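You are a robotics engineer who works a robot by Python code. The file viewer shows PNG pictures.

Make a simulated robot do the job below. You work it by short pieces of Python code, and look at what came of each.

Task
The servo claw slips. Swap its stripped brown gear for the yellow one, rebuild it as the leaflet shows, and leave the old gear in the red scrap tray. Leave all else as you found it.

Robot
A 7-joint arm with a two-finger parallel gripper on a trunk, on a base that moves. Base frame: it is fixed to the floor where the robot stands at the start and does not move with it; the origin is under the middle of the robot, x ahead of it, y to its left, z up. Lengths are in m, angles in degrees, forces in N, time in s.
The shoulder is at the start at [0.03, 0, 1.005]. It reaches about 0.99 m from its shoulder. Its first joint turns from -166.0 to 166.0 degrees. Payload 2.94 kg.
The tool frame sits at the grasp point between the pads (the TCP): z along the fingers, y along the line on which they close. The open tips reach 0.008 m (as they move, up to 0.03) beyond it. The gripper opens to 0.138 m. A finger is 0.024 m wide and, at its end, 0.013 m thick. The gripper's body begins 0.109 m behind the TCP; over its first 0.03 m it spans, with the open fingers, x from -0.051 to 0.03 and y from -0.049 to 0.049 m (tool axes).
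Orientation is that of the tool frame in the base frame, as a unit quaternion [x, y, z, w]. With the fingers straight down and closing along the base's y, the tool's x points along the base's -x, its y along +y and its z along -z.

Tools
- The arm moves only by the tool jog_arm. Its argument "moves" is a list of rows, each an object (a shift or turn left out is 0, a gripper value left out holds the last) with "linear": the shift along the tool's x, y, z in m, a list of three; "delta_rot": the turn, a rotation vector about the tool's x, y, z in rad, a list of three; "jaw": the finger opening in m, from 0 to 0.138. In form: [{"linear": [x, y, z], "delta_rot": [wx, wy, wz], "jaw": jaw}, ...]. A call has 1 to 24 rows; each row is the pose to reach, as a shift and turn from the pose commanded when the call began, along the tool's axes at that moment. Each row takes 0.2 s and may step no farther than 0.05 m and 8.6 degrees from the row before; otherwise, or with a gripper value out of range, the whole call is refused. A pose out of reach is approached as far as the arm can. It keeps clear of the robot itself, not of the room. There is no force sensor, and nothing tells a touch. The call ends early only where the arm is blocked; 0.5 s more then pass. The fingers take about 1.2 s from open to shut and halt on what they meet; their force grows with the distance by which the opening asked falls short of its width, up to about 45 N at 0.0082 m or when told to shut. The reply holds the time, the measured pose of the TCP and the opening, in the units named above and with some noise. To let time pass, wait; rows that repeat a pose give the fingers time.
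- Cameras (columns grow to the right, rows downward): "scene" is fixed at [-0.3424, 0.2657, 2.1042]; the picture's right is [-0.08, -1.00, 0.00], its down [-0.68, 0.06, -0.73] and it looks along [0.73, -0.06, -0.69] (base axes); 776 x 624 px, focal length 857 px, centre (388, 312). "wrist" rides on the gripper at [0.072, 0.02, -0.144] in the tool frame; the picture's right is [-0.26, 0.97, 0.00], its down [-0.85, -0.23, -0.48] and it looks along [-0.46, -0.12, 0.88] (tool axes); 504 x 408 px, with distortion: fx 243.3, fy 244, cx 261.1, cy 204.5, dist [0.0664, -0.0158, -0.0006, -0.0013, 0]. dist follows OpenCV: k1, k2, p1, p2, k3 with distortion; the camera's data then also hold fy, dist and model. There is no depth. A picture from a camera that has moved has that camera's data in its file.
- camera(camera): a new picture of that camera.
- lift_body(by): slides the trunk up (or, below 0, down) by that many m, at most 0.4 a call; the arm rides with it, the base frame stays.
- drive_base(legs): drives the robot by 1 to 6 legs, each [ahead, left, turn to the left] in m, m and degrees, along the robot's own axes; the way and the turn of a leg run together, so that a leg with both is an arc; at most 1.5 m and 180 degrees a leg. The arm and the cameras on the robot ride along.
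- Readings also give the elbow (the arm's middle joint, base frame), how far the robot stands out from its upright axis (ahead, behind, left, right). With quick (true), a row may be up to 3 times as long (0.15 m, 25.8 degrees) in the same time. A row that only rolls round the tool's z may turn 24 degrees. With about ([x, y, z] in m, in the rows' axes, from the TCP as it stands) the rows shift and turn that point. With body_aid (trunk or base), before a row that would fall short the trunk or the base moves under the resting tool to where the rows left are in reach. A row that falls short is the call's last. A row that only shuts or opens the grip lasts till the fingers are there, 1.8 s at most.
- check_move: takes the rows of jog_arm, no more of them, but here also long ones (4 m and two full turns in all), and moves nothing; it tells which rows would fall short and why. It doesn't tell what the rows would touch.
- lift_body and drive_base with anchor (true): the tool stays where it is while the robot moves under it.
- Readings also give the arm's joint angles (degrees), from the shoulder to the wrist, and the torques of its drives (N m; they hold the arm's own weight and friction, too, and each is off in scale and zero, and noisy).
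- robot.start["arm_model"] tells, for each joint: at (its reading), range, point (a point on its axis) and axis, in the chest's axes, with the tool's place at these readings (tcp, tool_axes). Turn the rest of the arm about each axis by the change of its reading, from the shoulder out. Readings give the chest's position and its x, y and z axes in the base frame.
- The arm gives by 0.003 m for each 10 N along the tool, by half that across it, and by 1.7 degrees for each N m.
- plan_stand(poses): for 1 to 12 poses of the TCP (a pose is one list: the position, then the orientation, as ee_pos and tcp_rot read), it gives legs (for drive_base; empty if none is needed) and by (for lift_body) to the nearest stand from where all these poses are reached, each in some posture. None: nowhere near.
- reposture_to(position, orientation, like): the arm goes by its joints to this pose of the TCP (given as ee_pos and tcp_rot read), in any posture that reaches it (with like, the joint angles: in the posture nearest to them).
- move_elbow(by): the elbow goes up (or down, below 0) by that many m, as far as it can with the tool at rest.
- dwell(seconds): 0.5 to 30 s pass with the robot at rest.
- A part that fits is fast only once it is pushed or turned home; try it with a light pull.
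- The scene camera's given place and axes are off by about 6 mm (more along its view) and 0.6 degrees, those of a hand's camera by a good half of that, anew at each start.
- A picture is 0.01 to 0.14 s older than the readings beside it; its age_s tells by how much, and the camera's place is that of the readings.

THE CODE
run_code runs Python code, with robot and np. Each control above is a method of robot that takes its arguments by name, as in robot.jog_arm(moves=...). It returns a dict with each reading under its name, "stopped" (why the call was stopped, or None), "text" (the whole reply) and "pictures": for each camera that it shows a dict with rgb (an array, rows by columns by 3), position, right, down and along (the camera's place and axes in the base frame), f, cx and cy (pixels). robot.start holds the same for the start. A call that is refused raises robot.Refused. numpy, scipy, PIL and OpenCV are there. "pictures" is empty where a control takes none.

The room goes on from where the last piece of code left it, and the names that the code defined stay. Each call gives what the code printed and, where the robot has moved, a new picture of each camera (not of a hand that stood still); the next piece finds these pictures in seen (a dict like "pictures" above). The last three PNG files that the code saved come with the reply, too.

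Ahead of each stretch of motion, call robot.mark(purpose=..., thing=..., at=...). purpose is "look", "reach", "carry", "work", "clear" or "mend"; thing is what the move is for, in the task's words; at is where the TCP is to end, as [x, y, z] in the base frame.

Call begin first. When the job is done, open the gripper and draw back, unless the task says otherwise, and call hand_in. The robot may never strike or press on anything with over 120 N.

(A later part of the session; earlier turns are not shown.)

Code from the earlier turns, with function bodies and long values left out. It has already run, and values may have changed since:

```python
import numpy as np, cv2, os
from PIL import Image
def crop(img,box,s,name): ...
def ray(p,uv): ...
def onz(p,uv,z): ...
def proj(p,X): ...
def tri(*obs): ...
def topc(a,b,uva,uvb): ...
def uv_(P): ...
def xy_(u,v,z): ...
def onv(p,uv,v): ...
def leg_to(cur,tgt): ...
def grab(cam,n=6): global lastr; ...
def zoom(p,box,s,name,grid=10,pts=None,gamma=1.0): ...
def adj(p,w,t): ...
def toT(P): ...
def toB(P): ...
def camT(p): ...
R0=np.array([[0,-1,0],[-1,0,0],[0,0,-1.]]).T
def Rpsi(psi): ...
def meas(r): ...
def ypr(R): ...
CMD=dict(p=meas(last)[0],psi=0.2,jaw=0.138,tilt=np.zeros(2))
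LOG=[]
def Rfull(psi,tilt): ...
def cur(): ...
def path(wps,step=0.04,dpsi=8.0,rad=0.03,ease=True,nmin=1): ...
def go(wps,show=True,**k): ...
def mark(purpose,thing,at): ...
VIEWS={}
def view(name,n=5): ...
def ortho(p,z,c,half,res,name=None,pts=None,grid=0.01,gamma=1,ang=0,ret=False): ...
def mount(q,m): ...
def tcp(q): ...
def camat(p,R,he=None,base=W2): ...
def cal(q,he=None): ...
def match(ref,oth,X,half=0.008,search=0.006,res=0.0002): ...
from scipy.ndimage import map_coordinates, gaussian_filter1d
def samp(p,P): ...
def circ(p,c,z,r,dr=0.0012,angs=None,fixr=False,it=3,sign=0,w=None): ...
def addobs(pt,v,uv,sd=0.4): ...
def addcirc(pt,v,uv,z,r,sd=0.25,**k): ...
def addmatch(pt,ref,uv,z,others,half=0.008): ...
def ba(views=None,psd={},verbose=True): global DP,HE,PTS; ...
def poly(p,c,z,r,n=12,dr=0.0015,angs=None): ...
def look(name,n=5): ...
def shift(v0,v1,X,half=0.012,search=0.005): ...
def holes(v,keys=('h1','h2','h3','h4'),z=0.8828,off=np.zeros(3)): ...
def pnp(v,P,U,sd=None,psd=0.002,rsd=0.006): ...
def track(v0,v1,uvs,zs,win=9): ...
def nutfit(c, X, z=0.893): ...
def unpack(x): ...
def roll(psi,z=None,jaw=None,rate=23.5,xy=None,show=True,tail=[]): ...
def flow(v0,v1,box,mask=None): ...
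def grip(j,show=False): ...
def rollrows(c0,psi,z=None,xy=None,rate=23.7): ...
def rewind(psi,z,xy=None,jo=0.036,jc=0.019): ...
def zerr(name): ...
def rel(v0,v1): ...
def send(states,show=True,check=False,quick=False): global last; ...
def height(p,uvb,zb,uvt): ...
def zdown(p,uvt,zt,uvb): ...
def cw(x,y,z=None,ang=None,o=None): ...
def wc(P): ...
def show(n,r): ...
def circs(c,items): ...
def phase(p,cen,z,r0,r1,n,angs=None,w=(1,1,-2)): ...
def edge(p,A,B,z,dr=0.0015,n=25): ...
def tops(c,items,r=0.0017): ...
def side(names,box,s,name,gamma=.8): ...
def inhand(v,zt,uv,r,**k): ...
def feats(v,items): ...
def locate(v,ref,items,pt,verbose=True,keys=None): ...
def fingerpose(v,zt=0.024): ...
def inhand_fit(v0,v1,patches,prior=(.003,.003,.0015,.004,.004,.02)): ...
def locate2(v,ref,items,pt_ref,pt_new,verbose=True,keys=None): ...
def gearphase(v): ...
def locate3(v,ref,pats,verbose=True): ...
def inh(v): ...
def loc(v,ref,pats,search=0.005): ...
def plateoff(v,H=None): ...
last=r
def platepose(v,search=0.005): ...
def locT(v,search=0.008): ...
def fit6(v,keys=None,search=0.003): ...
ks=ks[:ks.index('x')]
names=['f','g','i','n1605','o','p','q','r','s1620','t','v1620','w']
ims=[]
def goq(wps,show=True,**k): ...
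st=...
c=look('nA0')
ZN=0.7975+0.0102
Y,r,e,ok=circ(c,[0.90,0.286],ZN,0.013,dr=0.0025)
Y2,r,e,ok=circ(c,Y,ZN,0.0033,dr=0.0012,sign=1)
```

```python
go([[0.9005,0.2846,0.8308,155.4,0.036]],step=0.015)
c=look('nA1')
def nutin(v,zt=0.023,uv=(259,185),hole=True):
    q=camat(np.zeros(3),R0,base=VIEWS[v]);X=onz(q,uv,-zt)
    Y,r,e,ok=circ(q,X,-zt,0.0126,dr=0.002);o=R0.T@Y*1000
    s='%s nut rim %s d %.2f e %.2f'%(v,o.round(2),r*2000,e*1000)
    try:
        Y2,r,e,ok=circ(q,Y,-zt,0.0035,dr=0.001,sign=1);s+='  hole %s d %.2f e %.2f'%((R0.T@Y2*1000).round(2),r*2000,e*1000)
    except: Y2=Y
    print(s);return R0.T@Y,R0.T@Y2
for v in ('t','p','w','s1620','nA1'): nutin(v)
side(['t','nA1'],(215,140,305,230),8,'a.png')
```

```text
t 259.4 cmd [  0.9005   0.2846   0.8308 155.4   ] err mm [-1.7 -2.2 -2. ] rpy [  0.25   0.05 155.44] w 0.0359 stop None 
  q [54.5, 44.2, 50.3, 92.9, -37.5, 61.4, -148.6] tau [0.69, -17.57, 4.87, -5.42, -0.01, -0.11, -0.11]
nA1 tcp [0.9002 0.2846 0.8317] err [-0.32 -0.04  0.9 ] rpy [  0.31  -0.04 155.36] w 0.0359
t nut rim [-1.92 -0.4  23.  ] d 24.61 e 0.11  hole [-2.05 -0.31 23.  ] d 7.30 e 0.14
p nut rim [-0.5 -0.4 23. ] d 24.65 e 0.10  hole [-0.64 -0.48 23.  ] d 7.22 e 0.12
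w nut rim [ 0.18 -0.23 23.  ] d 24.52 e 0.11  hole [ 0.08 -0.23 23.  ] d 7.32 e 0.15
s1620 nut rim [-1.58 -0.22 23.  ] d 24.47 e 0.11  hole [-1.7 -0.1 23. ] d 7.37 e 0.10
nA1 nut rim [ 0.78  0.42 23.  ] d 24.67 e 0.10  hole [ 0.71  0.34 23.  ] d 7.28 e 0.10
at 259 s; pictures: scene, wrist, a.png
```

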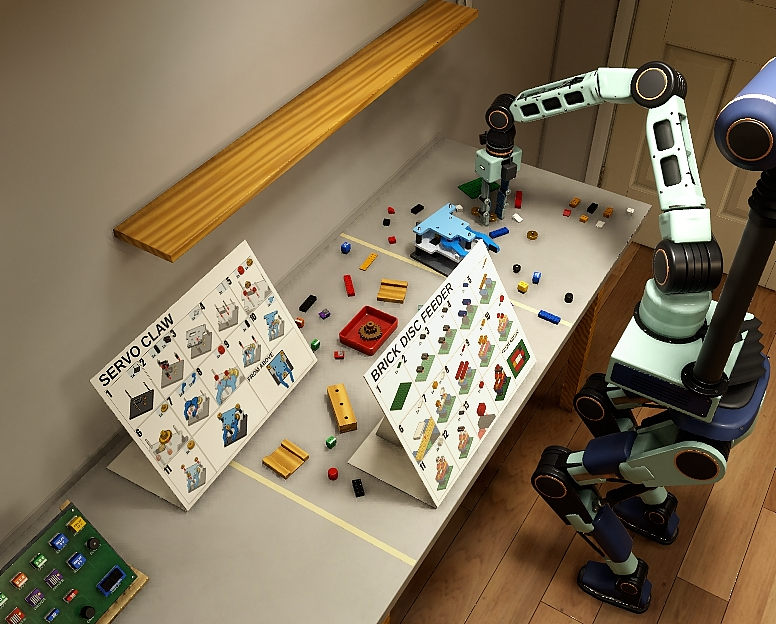

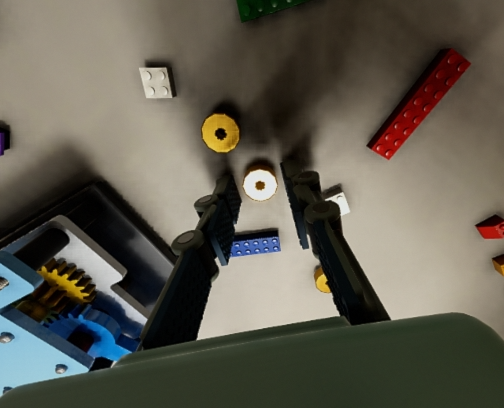

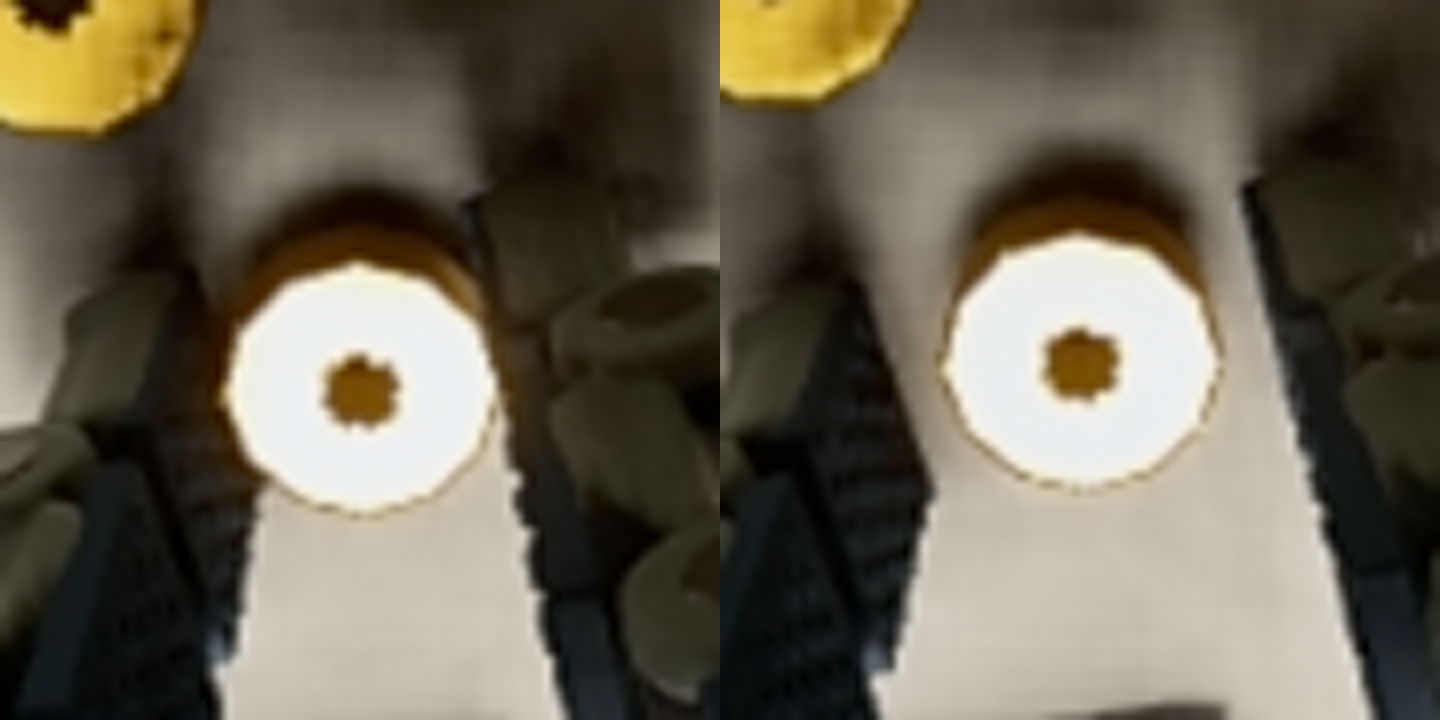

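```python
grip(0.019,True)
c=look('nA2');NH,_=nutin('nA2')
assert abs(last['width']-0.026)<0.001
mark('carry','brass thumb nut',[0.6788,0.3692,0.919])
go([[0.9005,0.2846,0.90,155.4,0.019],[0.87,0.297,0.945,160,0.019],[0.6788,0.3688,0.945,185.4,0.019],[0.6788,0.3688,0.928,185.4,0.019]],step=0.04,dpsi=8,rad=0.02)
c=look('nA3');NH,_=nutin('nA3')
ims=[np.clip(VIEWS[v]['rgbf'],0,255).astype(np.uint8) for v in ('s1440','nA3')]
Image.fromarray(np.hstack(ims)).resize((1814,734),Image.BICUBIC).save('a.png')
```

```text
t 260.1 cmd [  0.9005   0.2846   0.8308 155.4   ] err mm [ 0.3 -0.3 -0.7] rpy [  0.25   0.05 155.44] w 0.026 stop None 
  q [54.5, 44.2, 50.2, 92.8, -37.5, 61.5, -148.7] tau [0.09, -16.53, 4.95, -5.66, -0.03, 0.01, -0.1]
nA2 tcp [0.8988 0.2835 0.8313] err [-1.75 -1.13  0.53] rpy [  0.32  -0.07 155.29] w 0.026
nA2 nut rim [-0.08 -0.55 23.  ] d 24.79 e 0.14  hole [-0.05 -0.6  23.  ] d 7.17 e 0.13
t 262.6 cmd [  0.6788   0.3688   0.928  185.4   ] err mm [-1.2 -2.5 -1.2] rpy [  -0.31   -0.09 -174.67] w 0.026 stop None 
  q [28.3, 47.5, 58.3, 73.1, -39.6, 79.7, -157.6] tau [-0.32, -17.9, 5.52, -6.31, -0.01, 0.08, -0.15]
nA3 tcp [0.6773 0.3682 0.9277] err [-1.55 -0.58 -0.27] rpy [  -0.3    -0.03 -174.87] w 0.026
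nA3 nut rim [-0.21 -0.56 23.  ] d 24.72 e 0.16  hole [ 0.21 -0.58 23.  ] d 7.57 e 0.18
at 263 s; pictures: scene, wrist, a.png
```

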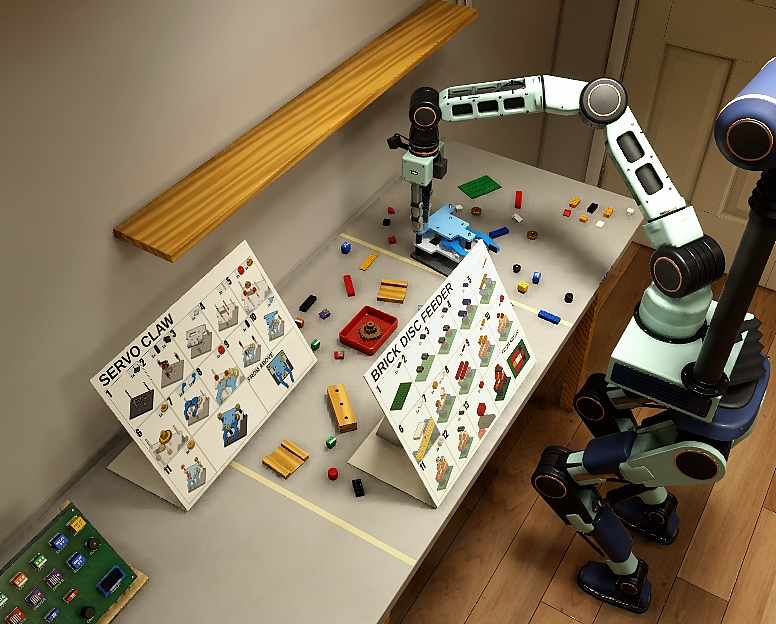

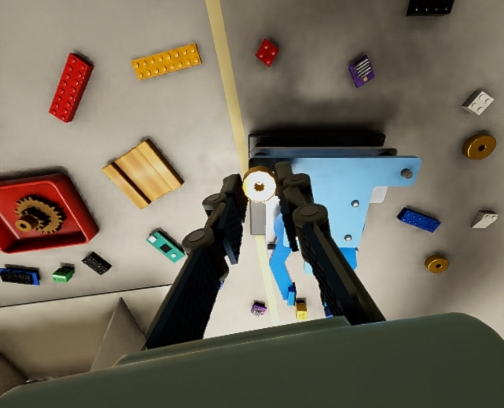

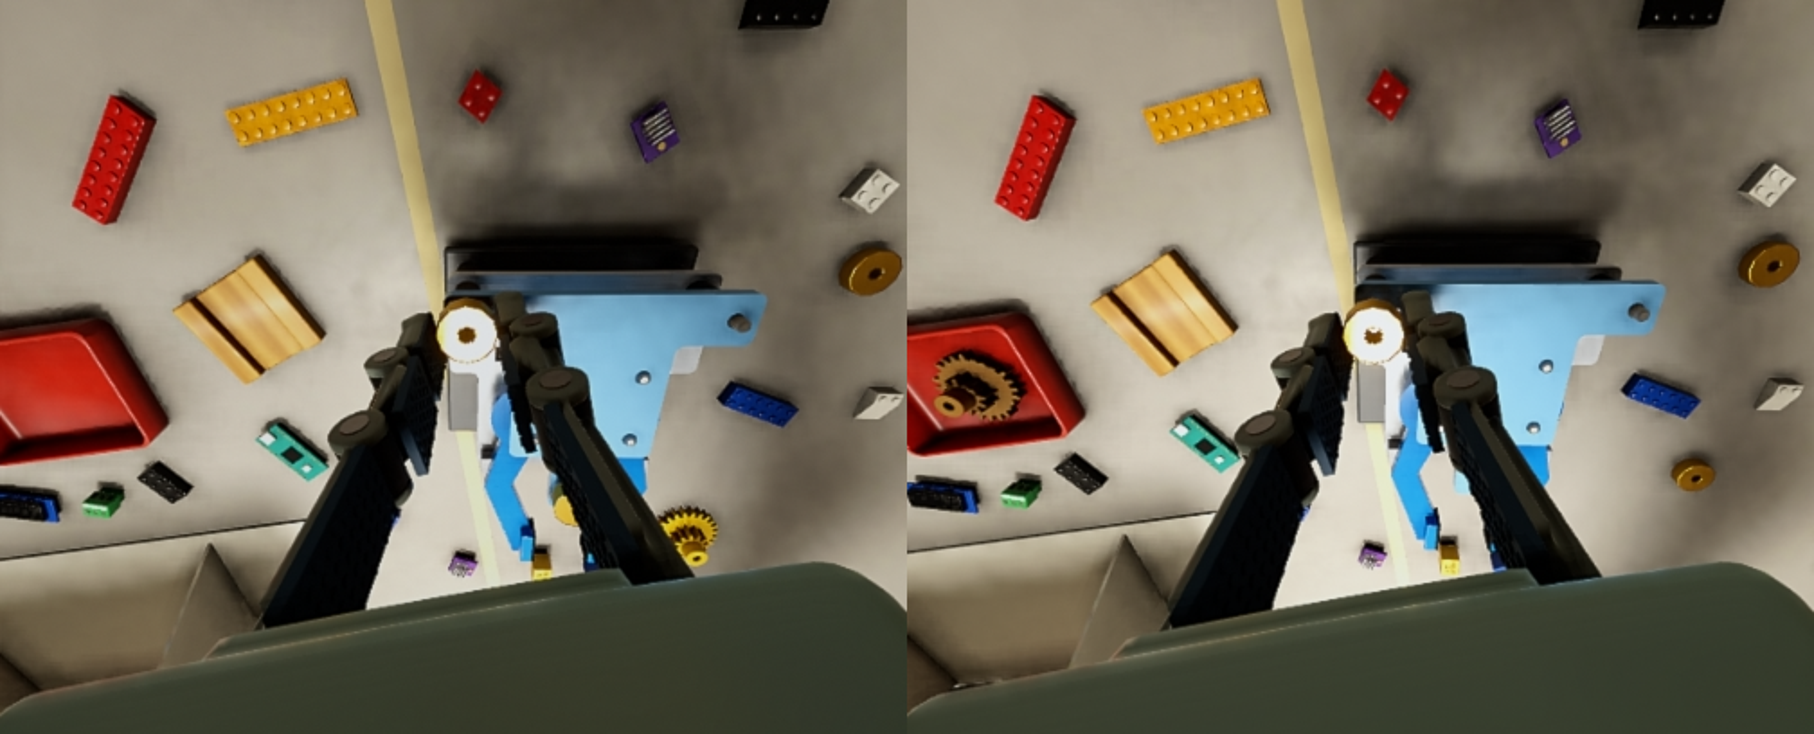

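```python
def mkfeat(ref,d):
    c=cal(ref);return {k:(onz(c,(x,y),z),h) for k,(x,y,z,h) in d.items()}
FL=mkfeat('s1440',{'red':(63,88,.807,.02),'or':(160,62,.801,.025),'red2':(266,53,.807,.012),'pur':(364,73,.803,.014),'wh':(483,105,.807,.013),'blue':(421,224,.807,.022),'green':(160,248,.80,.018),'blk':(92,267,.807,.016),'gr':(57,278,.805,.014),'wh2':(487,224,.805,.013)})
FLc=mkfeat('s1440',{'post':(412,180,.888,.004),'baseR':(386,138,.805,.006),'baseL':(249,139,.805,.006),'baseF':(250,238,.805,.006)})
def nutoff(v,ref,F,nref=None,nv=None,search=0.006):
    p,R=loc(v,ref,F,search);p0,R0_=tcp(VIEWS[ref])
    a=nutin(v)[0] if nv is None else nv;b=nutin(ref)[0] if nref is None else nref
    d=(p+R@(a+[0,0,.008]))-(p0+R0_@(b+[0,0,.008]));print('  offset mm',(d*1000).round(2));return d
for ref in ('s1440',):
    nutoff('nA3',ref,FL);nutoff('nA3',ref,{**FL,**FLc})
for v in ('r','s','s720','s1080'): nutoff(v,'s1440',FL)
p,R=loc('nA3','s1440',FL);c=camat(p,R,base=VIEWS['nA3'])
for k,(X,h) in FLc.items():
    m,s=match(cal('s1440'),c,X,h,0.004,res=0.0001);print(k,((onz(c,m,X[2])-X)*1000).round(2),s)
```

```text
nA3 vs s1440 10 res 0.55 rpy [  -0.29   -0.12 -174.92]
nA3 nut rim [-0.21 -0.56 23.  ] d 24.72 e 0.16  hole [ 0.21 -0.58 23.  ] d 7.57 e 0.18
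s1440 nut rim [ 0.31 -0.33 23.  ] d 24.43 e 0.16  hole [ 0.21 -0.38 23.  ] d 7.20 e 0.10
  offset mm [-1.13 -2.    9.06]
nA3 vs s1440 14 res 1.02 rpy [  -0.25   -0.15 -174.91]
nA3 nut rim [-0.21 -0.56 23.  ] d 24.72 e 0.16  hole [ 0.21 -0.58 23.  ] d 7.57 e 0.18
s1440 nut rim [ 0.31 -0.33 23.  ] d 24.43 e 0.16  hole [ 0.21 -0.38 23.  ] d 7.20 e 0.10
  offset mm [-1.06 -1.86  8.99]
r vs s1440 10 res 0.26 rpy [   0.16   -0.12 -174.9 ]
r nut rim [ 0.85 -0.08 23.  ] d 23.94 e 0.20  hole [ 0.97 -0.06 23.  ] d 7.67 e 0.15
s1440 nut rim [ 0.31 -0.33 23.  ] d 24.43 e 0.16  hole [ 0.21 -0.38 23.  ] d 7.20 e 0.10
  offset mm [ 0.18  0.71 -2.14]
s vs s1440 10 res 0.27 rpy [  -0.09    0.1  -174.93]
s nut rim [ 0.76 -0.   23.  ] d 24.31 e 0.22  hole [ 0.53 -0.17 23.  ] d 7.03 e 0.15
s1440 nut rim [ 0.31 -0.33 23.  ] d 24.43 e 0.16  hole [ 0.21 -0.38 23.  ] d 7.20 e 0.10
  offset mm [ 0.27  0.61 -1.29]
s720 vs s1440 10 res 0.3 rpy [  -0.14    0.04 -174.67]
s720 nut rim [ 0.63 -0.17 23.  ] d 24.30 e 0.21  hole [ 0.9  -0.27 23.  ] d 7.60 e 0.09
s1440 nut rim [ 0.31 -0.33 23.  ] d 24.43 e 0.16  hole [ 0.21 -0.38 23.  ] d 7.20 e 0.10
  offset mm [ 0.07  0.37 -0.78]
s1080 vs s1440 10 res 0.3 rpy [  -0.25   -0.05 -174.71]
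s1080 nut rim [-0.61 -0.21 23.  ] d 24.44 e 0.14  hole [-0.31 -0.14 23.  ] d 7.68 e 0.14
s1440 nut rim [ 0.31 -0.33 23.  ] d 24.43 e 0.16  hole [ 0.21 -0.38 23.  ] d 7.20 e 0.10
  offset mm [ 0.03  0.07 -0.58]
nA3 vs s1440 10 res 0.55 rpy [  -0.28   -0.13 -174.91]
post [-0.1  -0.54  0.  ] 0.9788173
baseR [-0.1  -0.88  0.  ] 0.99196696
baseL [ 0.03 -0.18  0.  ] 0.99189967
baseF [-0.35 -0.64  0.  ] 0.9809945
at 263 s; pictures: none, as the robot has not moved
```

```python
send([[0.6794,0.3700,0.9262,185.4,0.019],[0.6794,0.3700,0.925,185.4,0.019]])
c=look('nA4');NA=NH+[-.00025,0,.0005]
d=nutoff('nA4','s1440',{**FL,**FLc},nv=NA)
```

```text
t 263.4 cmd [  0.6794   0.37     0.925  185.4   ] err mm [-1.   0.1 -0.3] rpy [  -0.26    0.01 -174.67] w 0.026 stop None 
  q [28.0, 47.9, 58.1, 72.7, -39.8, 79.7, -157.7] tau [-0.02, -18.29, 5.26, -6.04, 0.07, 0.06, -0.12]
nA4 tcp [0.6789 0.3686 0.9255] err [-0.45 -1.35  0.48] rpy [  -0.24    0.04 -174.84] w 0.026
nA4 vs s1440 14 res 0.78 rpy [  -0.25   -0.1  -174.89]
s1440 nut rim [ 0.31 -0.33 23.  ] d 24.43 e 0.16  hole [ 0.21 -0.38 23.  ] d 7.20 e 0.10
  offset mm [-0.23 -0.14  5.77]
at 263 s; pictures: scene, wrist
```

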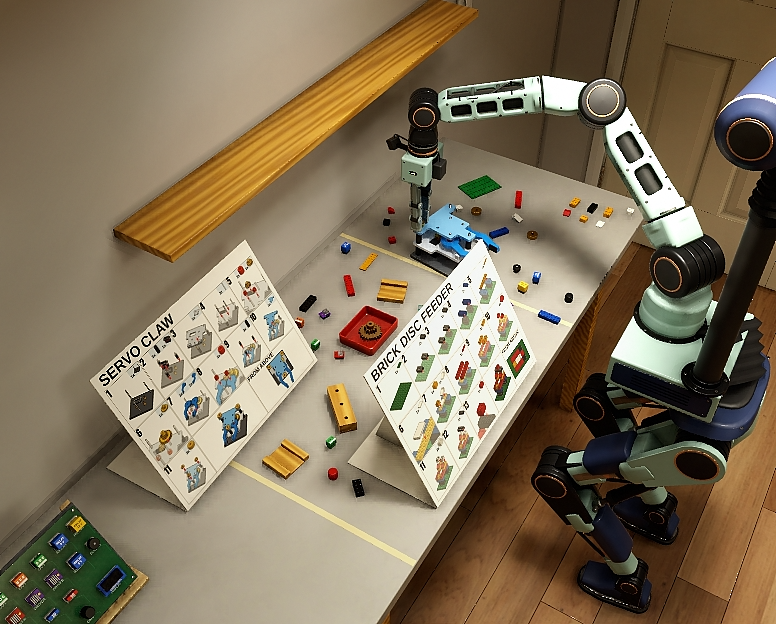

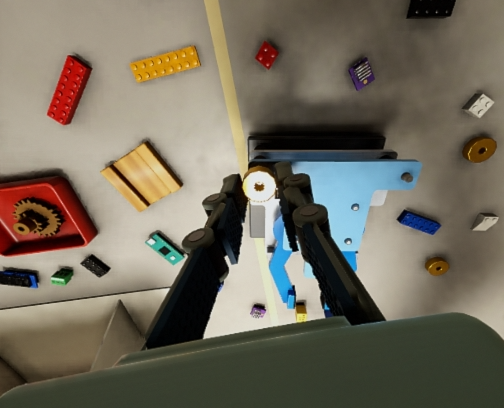

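```python
send([[0.6794,0.3699,0.922,185.4,0.019],[0.6793,0.3697,0.9195,185.4,0.019],[0.6793,0.3697,0.918,185.4,0.019]])
print(zerr('nA5'))
d=nutoff('nA5','s1440',{**FL,**FLc},nv=NA);nutin('nA5')
side(['s1440','nA4','nA5'],(225,150,295,220),8,'a.png',gamma=1.2)
```

```text
t 264.3 cmd [  0.6793   0.3697   0.918  185.4   ] err mm [-0.3 -1.8 -0.6] rpy [  -0.2     0.11 -174.67] w 0.026 stop None 
  q [28.1, 48.2, 57.8, 73.4, -40.0, 78.9, -157.5] tau [-0.34, -19.1, 5.73, -6.85, -0.08, -0.32, -0.1]
nA5 tcp [0.6799 0.3691 0.9172] err [ 0.56 -0.56 -0.78] rpy [  -0.01   -0.08 -174.83] w 0.026
-0.6918370405780694
nA5 vs s1440 14 res 0.7 rpy [  -0.13   -0.09 -174.87]
s1440 nut rim [ 0.31 -0.33 23.  ] d 24.43 e 0.16  hole [ 0.21 -0.38 23.  ] d 7.20 e 0.10
  offset mm [-0.14 -0.82 -1.39]
nA5 nut rim [-0.3  -0.43 23.  ] d 24.86 e 0.19  hole [ 0.08 -0.32 23.  ] d 7.46 e 0.14
at 264 s; pictures: scene, wrist, a.png
```

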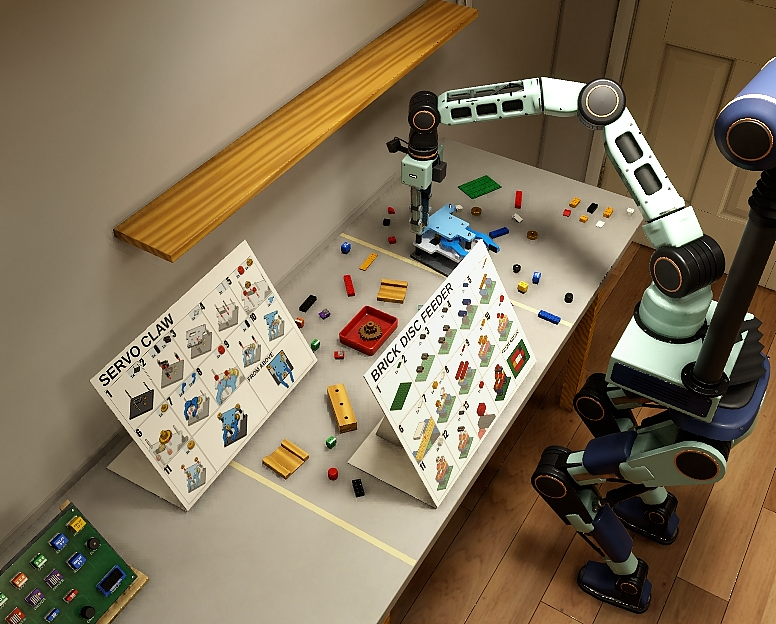

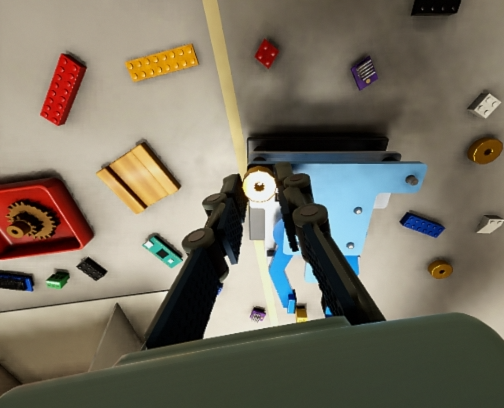

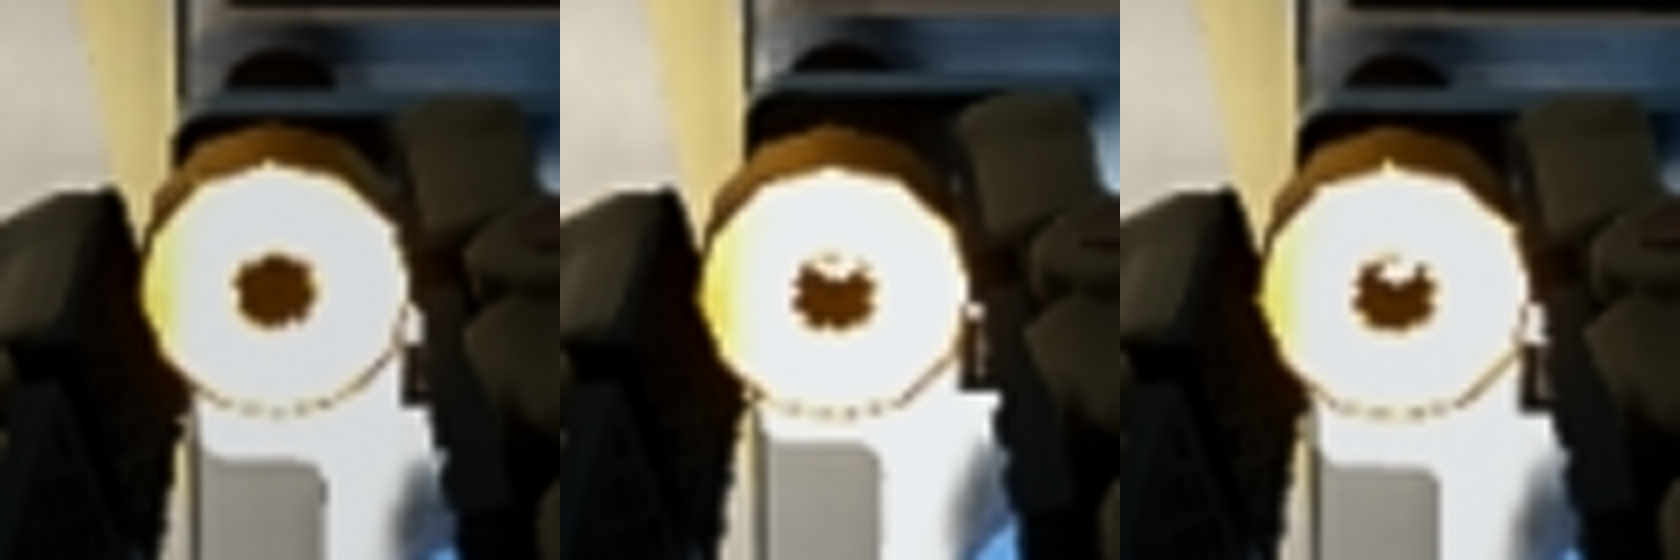

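```python
send([[0.6793,0.3700,0.9165,185.4,0.019],[0.6793,0.3700,0.9158,185.4,0.019]])
print(zerr('nA6'));NA=NH+[.00035,0,-.0008]
d=nutoff('nA6','s1440',{**FL,**FLc},nv=NA);nutin('nA6')
side(['r','s','s720','s1080','s1440','nA5','nA6'],(235,150,285,220),5.5,'a.png',gamma=1.2)
```

```text
t 264.8 cmd [  0.6793   0.37     0.9158 185.4   ] err mm [-0.3 -2.2  1.6] rpy [  -0.2     0.11 -174.67] w 0.026 stop None 
  q [28.0, 48.3, 57.7, 73.3, -40.1, 78.9, -157.5] tau [-0.63, -17.57, 5.66, -6.11, 0.08, -0.75, -0.09]
nA6 tcp [0.6798 0.3691 0.9172] err [ 0.48 -0.9   1.4 ] rpy [  -0.     -0.03 -174.83] w 0.026
1.5017817105182907
nA6 vs s1440 14 res 0.67 rpy [  -0.12   -0.06 -174.88]
s1440 nut rim [ 0.31 -0.33 23.  ] d 24.43 e 0.16  hole [ 0.21 -0.38 23.  ] d 7.20 e 0.10
  offset mm [-0.23 -0.23 -0.11]
nA6 nut rim [-0.3  -0.44 23.  ] d 24.86 e 0.18  hole [ 0.09 -0.37 23.  ] d 7.52 e 0.14
at 265 s; pictures: scene, wrist, a.png
```

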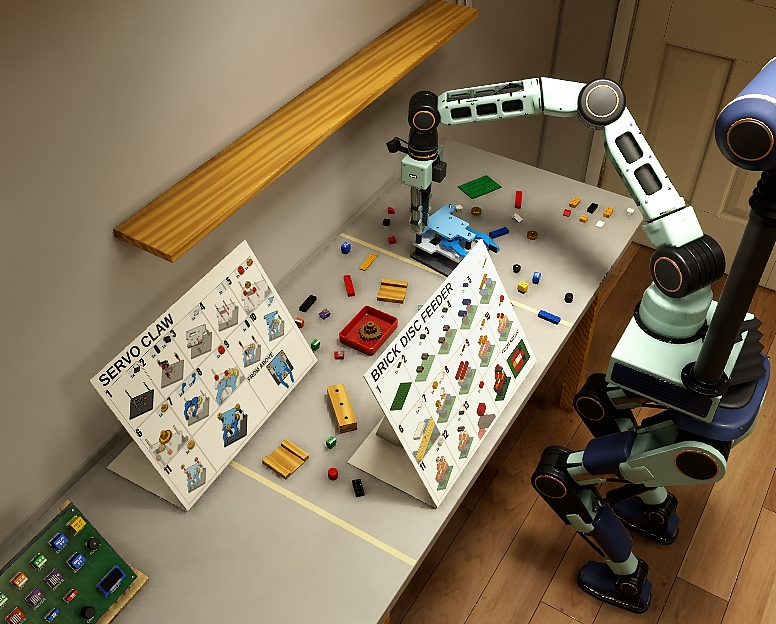

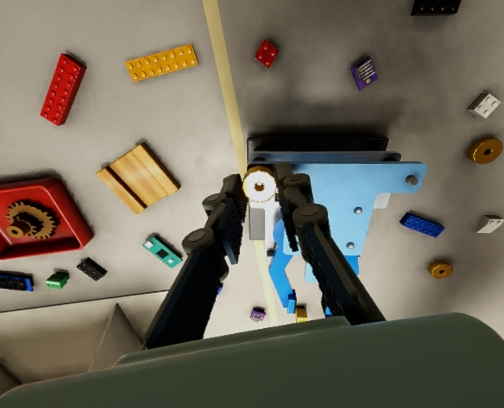

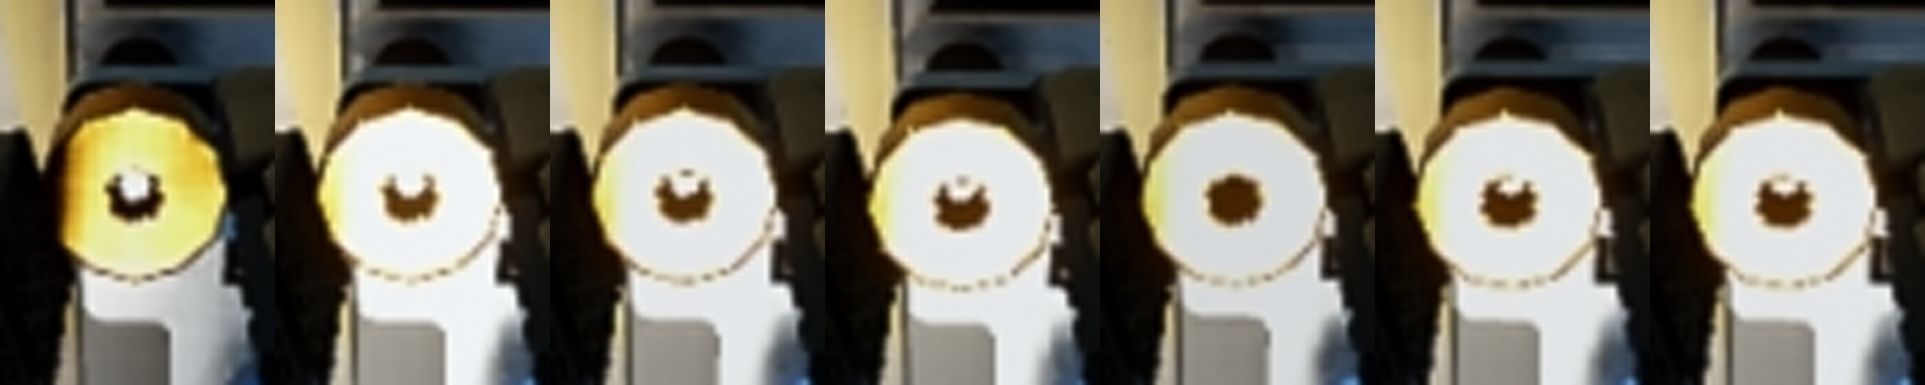

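```python
mark('work','brass thumb nut',[0.679,0.3695,0.9155])
XY=np.array([0.679,0.3695])
send(rollrows(cur(),-174.6,0.9150,XY))
print(zerr('nA7'))
d=nutoff('nA7','s1440',{**FL,**FLc},nv=NA);nutin('nA7')
side(['nA6','nA7'],(235,150,285,220),10,'a.png',gamma=1.2)
```

```text
t 268.4 cmd [   0.679     0.3695    0.915  -174.6   ] err mm [-0.3 -0.8  1.2] rpy [  -0.3     0.17 -174.67] w 0.026 stop None 
  q [-13.6, 37.1, -16.2, 73.6, 10.1, 70.5, 172.0] tau [0.13, -17.61, -1.56, -6.5, 0.09, -0.26, -0.01]
nA7 tcp [0.6792 0.3696 0.9169] err [0.23 0.09 1.94] rpy [  -0.3     0.26 -174.79] w 0.026
1.5684868410585917
nA7 vs s1440 14 res 0.79 rpy [  -0.25    0.1  -174.83]
s1440 nut rim [ 0.31 -0.33 23.  ] d 24.43 e 0.16  hole [ 0.21 -0.38 23.  ] d 7.20 e 0.10
  offset mm [-0.07 -0.07 -1.27]
nA7 nut rim [-0.17 -0.23 23.  ] d 24.41 e 0.21  hole [-0.12 -0.36 23.  ] d 7.50 e 0.20
at 268 s; pictures: scene, wrist, a.png
```

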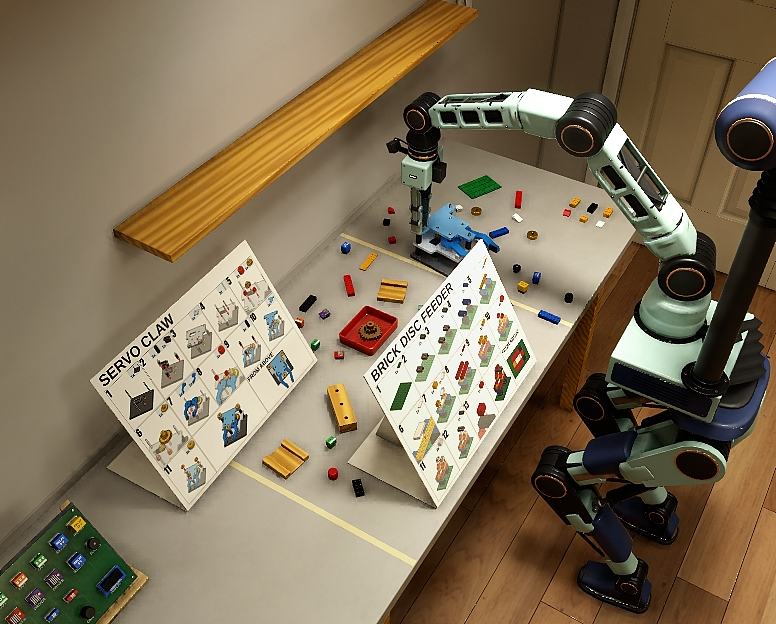

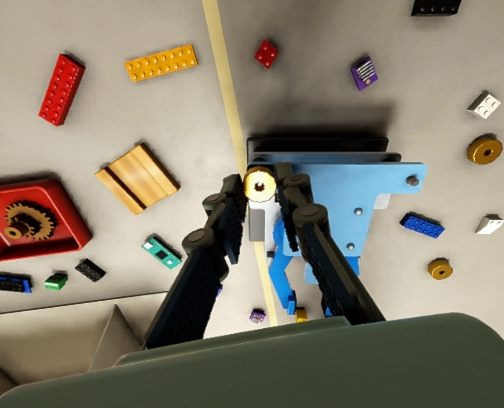

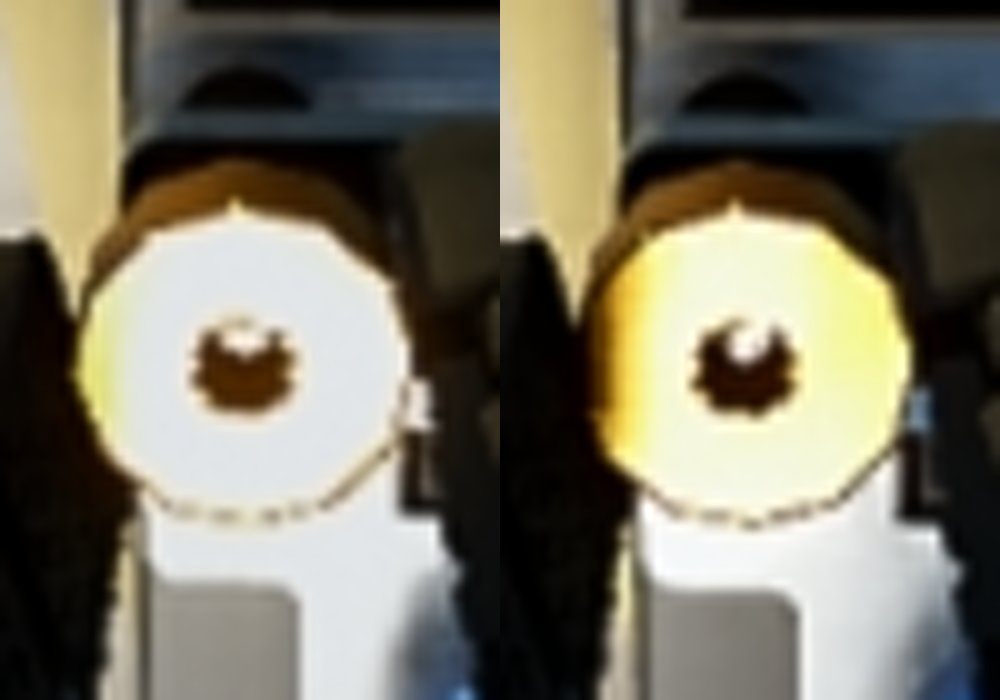

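```python
def nutz(v,ref,F,dz=0):
    c=look(v,3);p,R=loc(v,ref,F);return p
rewind(185.4,0.9175,XY)
c=look('nA8',3);p1,_=loc('nA8','s1440',FL);nutin('nA8')
send(rollrows(cur(),-174.6,0.9164,XY))
c=look('nA9',3);p2,_=loc('nA9','s1440',FL);nutin('nA9');print('dz',(p2-p1)*1000)
rewind(185.4,0.917,XY)
c=look('nA10',3);p1,_=loc('nA10','s1440',FL);nutin('nA10')
send(rollrows(cur(),-174.6,0.9159,XY))
c=look('nA11',3);p2,_=loc('nA11','s1440',FL);nutin('nA11');print('dz',(p2-p1)*1000)
side(['nA7','nA9','nA11','r'],(235,150,285,220),9,'a.png',gamma=1.2)
```

```text
nA8 tcp [0.6784 0.3706 0.918 ] err [-0.58  1.14  0.55] rpy [  -0.06   -0.07 -174.69] w 0.026
nA8 vs s1440 10 res 0.2 rpy [  -0.12   -0.03 -174.8 ]
nA8 nut rim [-0.83 -0.27 23.  ] d 25.13 e 0.20  hole [-0.11 -0.31 23.  ] d 7.64 e 0.15
t 277.4 cmd [   0.679     0.3695    0.9164 -174.6   ] err mm [-0.9 -1.  -0.2] rpy [  -0.16   -0.04 -174.41] w 0.026 stop None 
  q [-13.6, 37.1, -16.4, 73.5, 10.4, 70.6, 171.7] tau [-0.19, -19.37, -1.87, -7.19, 0.09, -0.09, -0.06]
nA9 tcp [0.6794 0.3685 0.9166] err [ 0.38 -1.    0.25] rpy [  -0.27    0.05 -174.71] w 0.026
nA9 vs s1440 10 res 0.39 rpy [  -0.28   -0.03 -174.66]
nA9 nut rim [-0.54 -0.26 23.  ] d 24.31 e 0.15  hole [-0.25 -0.26 23.  ] d 7.95 e 0.10
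dz [ 0.0894  0.0578 -1.0881]
nA10 tcp [0.6786 0.3688 0.9164] err [-0.39 -0.66 -0.57] rpy [   0.14   -0.18 -174.72] w 0.026
nA10 vs s1440 10 res 0.3 rpy [   0.05   -0.22 -174.73]
nA10 nut rim [-0.82 -0.4  23.  ] d 24.57 e 0.19  hole [-0.57 -0.3  23.  ] d 7.62 e 0.17
t 286.6 cmd [   0.679     0.3695    0.9159 -174.6   ] err mm [ 0.8 -0.4 -1. ] rpy [   0.06    0.1  -174.67] w 0.026 stop None 
  q [-13.1, 37.2, -15.5, 73.4, 9.8, 70.6, 172.3] tau [-1.39, -22.01, -0.35, -8.71, 0.68, 0.33, -0.04]
nA11 tcp [0.6787 0.3693 0.9157] err [-0.33 -0.23 -0.17] rpy [  -0.05    0.02 -174.78] w 0.026
nA11 vs s1440 10 res 0.53 rpy [  -0.04    0.04 -174.84]
nA11 nut rim [-0.76 -0.18 23.  ] d 24.25 e 0.14  hole [-0.48 -0.16 23.  ] d 7.84 e 0.16
dz [-0.1607 -0.0644 -0.7667]
at 287 s; pictures: scene, wrist, a.png
```

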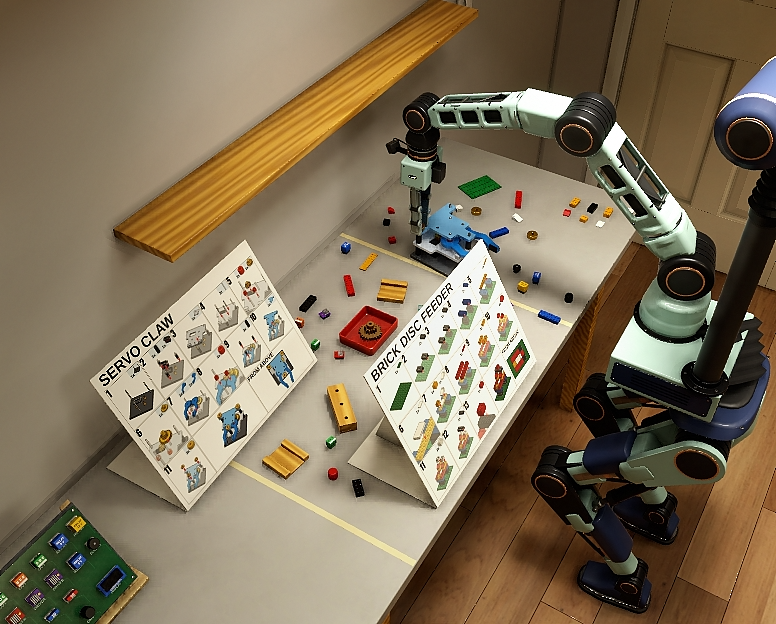

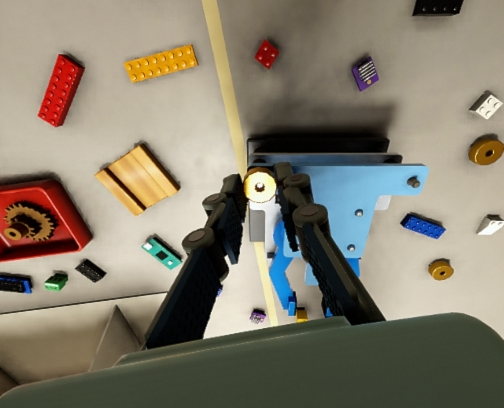

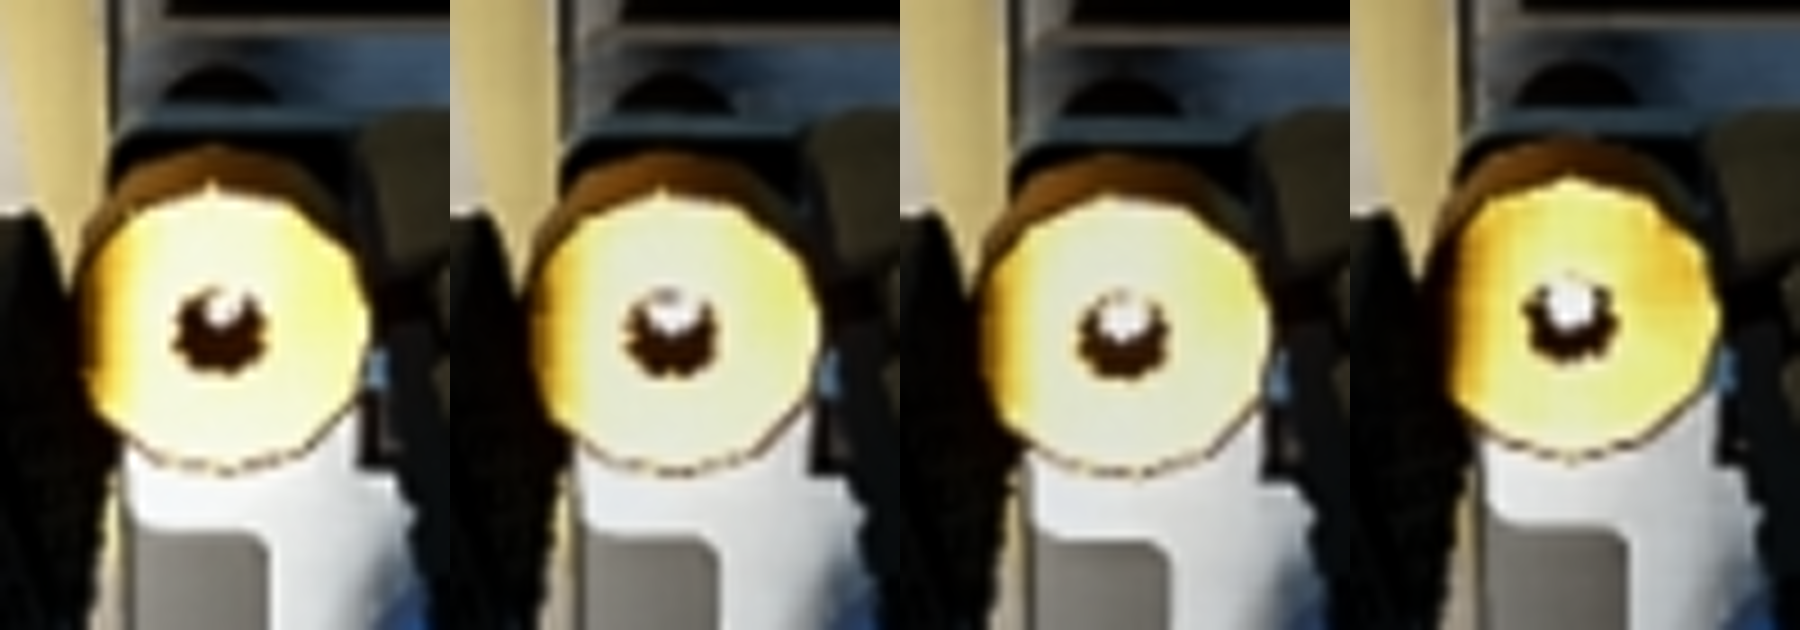

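```python
def st7():
    r=last;p,R=meas(r);e=(ypr(R)[2]-CMD['psi']+180)%360-180
    print('psi',round(CMD['psi'],1),'err',round(e,2),'tau7',r['joint torques'][6],'tau2',r['joint torques'][1],'w',r['width'],'zerr',round((p[2]-CMD['p'][2])*1000,1));return r['joint torques'][6],e,r['width']
rewind(185.4,0.9163,XY,jc=0.0225);st7()
c=look('nA12',3);p1,_=loc('nA12','s1440',FL)
send(rollrows(cur(),-54.6,0.9152,XY),show=False);t7,e,w=st7()
if t7<0.1 and w<0.0264:
    send(rollrows(cur(),-174.6,0.9148,XY),show=False);st7()
    c=look('nA13',3);p2,_=loc('nA13','s1440',FL);nutin('nA13');print('dz',(p2-p1)*1000)
    side(['nA11','nA13','r'],(235,150,285,220),9,'a.png',gamma=1.2)
```

```text
psi 185.4 err 0.19 tau7 -0.02 tau2 -17.4 w 0.026 zerr 0.9
nA12 tcp [0.6786 0.3696 0.9177] err [-0.43  0.12  1.38] rpy [  -0.2     0.2  -174.63] w 0.026
nA12 vs s1440 10 res 0.26 rpy [  -0.21    0.13 -174.64]
psi -54.6 err -0.18 tau7 -0.14 tau2 -17.6 w 0.0256 zerr -0.3
psi -174.6 err 0.19 tau7 0.0 tau2 -17.62 w 0.0256 zerr 1.8
nA13 tcp [0.6787 0.3703 0.9164] err [-0.3   0.81  1.57] rpy [  -0.27    0.26 -174.63] w 0.0256
nA13 vs s1440 9 res 0.31 rpy [  -0.38    0.14 -174.53]
nA13 nut rim [-0.52 -0.06 23.  ] d 24.11 e 0.12  hole [-0.43 -0.09 23.  ] d 7.67 e 0.17
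dz [ 0.0229 -0.197  -1.8975]
at 296 s; pictures: scene, wrist, a.png
```

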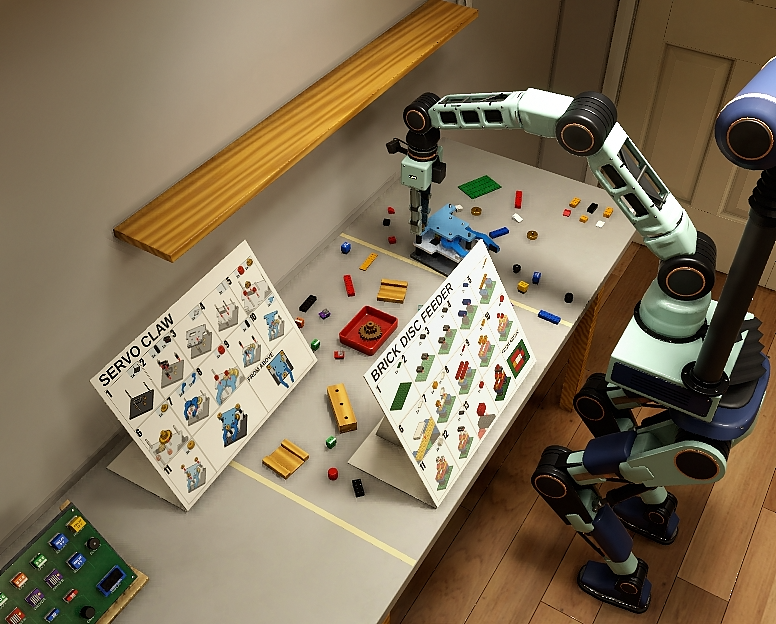

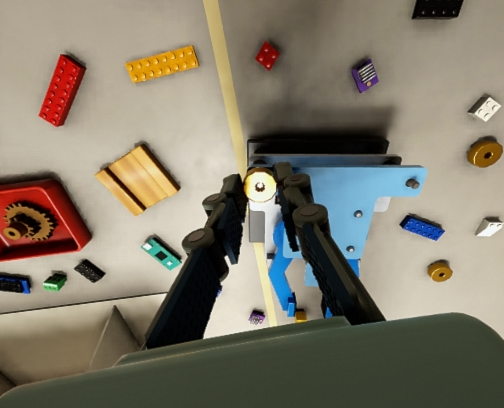

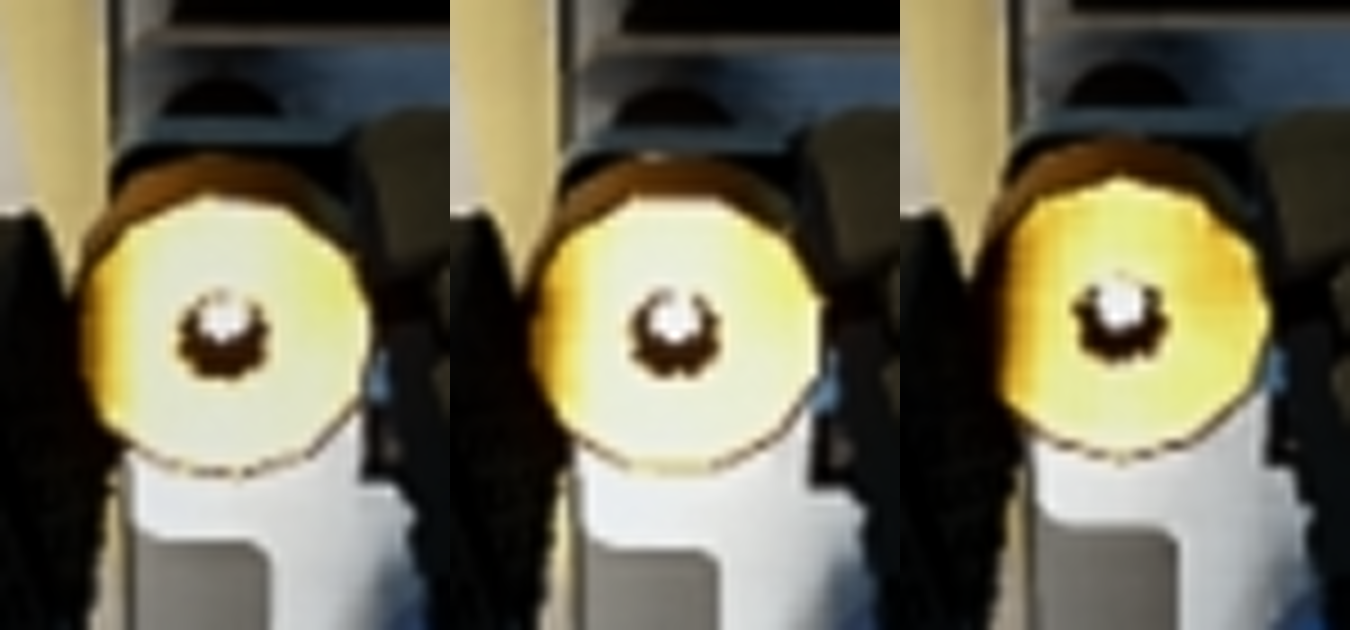

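```python
def nutphase(v,show=True,zt=0.023):
    q=camat(np.zeros(3),R0,base=VIEWS[v]);X=onz(q,(259,185),-zt)
    Y,r,e,ok=circ(q,X,-zt,0.0124,dr=0.0015)
    A=np.radians(np.arange(0,360,2.));rs=np.arange(r-0.0011,r+0.0011,0.00004);D=np.stack([np.cos(A),np.sin(A)],1)
    P=(Y[:2]+rs[None,:,None]*D[:,None,:]).reshape(-1,2);I=samp(q,np.c_[P,np.full(len(P),-zt)]).reshape(len(A),len(rs),3)
    g=np.linalg.norm(gaussian_filter1d(I,3,axis=1,order=1,mode='nearest'),axis=2);j=g.argmax(1);rr=rs[j];w=(j>0)&(j<len(rs)-1)
    w=w*np.minimum(g.max(1)/np.median(g.max(1)),1.2)
    from scipy.ndimage import uniform_filter1d
    d=np.clip(rr-uniform_filter1d(rr,15,mode='wrap'),-3e-4,3e-4)
    z=(w*d*np.exp(12j*A)).sum()/w.sum()*2
    ph=(np.degrees(np.angle(z))/12)%30
    if show:print(v,'corner phase %.1f amp %.2f'%(ph,abs(z)*1000))
    return ph
for v in ('r','s','s720','s1080','s1440','s1620','t','nA2','nA3','nA6','nA7','nA8','nA9','nA10','nA11','nA12','nA13'): nutphase(v)
```

```text
r corner phase 17.4 amp 0.16
s corner phase 15.7 amp 0.15
s720 corner phase 16.3 amp 0.14
s1080 corner phase 15.8 amp 0.12
s1440 corner phase 16.8 amp 0.11
s1620 corner phase 22.7 amp 0.01
t corner phase 25.1 amp 0.03
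nA2 corner phase 17.3 amp 0.17
nA3 corner phase 17.0 amp 0.14
nA6 corner phase 18.6 amp 0.13
nA7 corner phase 19.4 amp 0.17
nA8 corner phase 17.6 amp 0.11
nA9 corner phase 20.6 amp 0.17
nA10 corner phase 20.2 amp 0.14
nA11 corner phase 22.5 amp 0.11
nA12 corner phase 20.8 amp 0.11
nA13 corner phase 28.4 amp 0.15
at 296 s; pictures: none, as the robot has not moved
```

```python
rewind(48.8,0.9160,XY,jc=0.021);st7()
c=look('nA14',3);ph=nutphase('nA14')
for i in range(4):
    send(rollrows(cur(),CMD['psi']-45,CMD['p'][2]-0.0001,XY),show=False);t7,e,w=st7()
    c=look('nA15_%d'%i,3);ph2=nutphase('nA15_%d'%i)
    lag=(ph2-ph+8)%30-8;ph=ph2;print('lag',round(lag,1))
    if t7>0.12 or lag>6: break
```

```text
psi 48.8 err -0.04 tau7 -0.08 tau2 -18.29 w 0.0258 zerr 0.8
nA14 tcp [0.679  0.3691 0.9167] err [-0.01 -0.36  0.71] rpy [-0.04 -0.18 48.7 ] w 0.0258
nA14 corner phase 13.8 amp 0.03
psi 3.8 err 0.45 tau7 0.02 tau2 -18.3 w 0.0258 zerr 0.1
nA15_0 tcp [0.6786 0.3683 0.9154] err [-0.37 -1.16 -0.49] rpy [0.03 0.09 4.01] w 0.0258
nA15_0 corner phase 14.9 amp 0.03
lag 1.0
psi -41.2 err 0.2 tau7 0.1 tau2 -19.6 w 0.0261 zerr -0.1
nA15_1 tcp [0.6782 0.369  0.9154] err [-0.81 -0.5  -0.42] rpy [ -0.14  -0.15 -41.17] w 0.0261
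nA15_1 corner phase 7.3 amp 0.11
lag -7.6
psi -86.2 err 0.41 tau7 0.12 tau2 -19.8 w 0.0261 zerr -0.3
nA15_2 tcp [0.6756 0.3691 0.9156] err [-3.38 -0.37 -0.09] rpy [ -0.14   0.05 -85.9 ] w 0.0261
nA15_2 corner phase 24.5 amp 0.01
lag 17.2
at 302 s; pictures: scene, wrist
```

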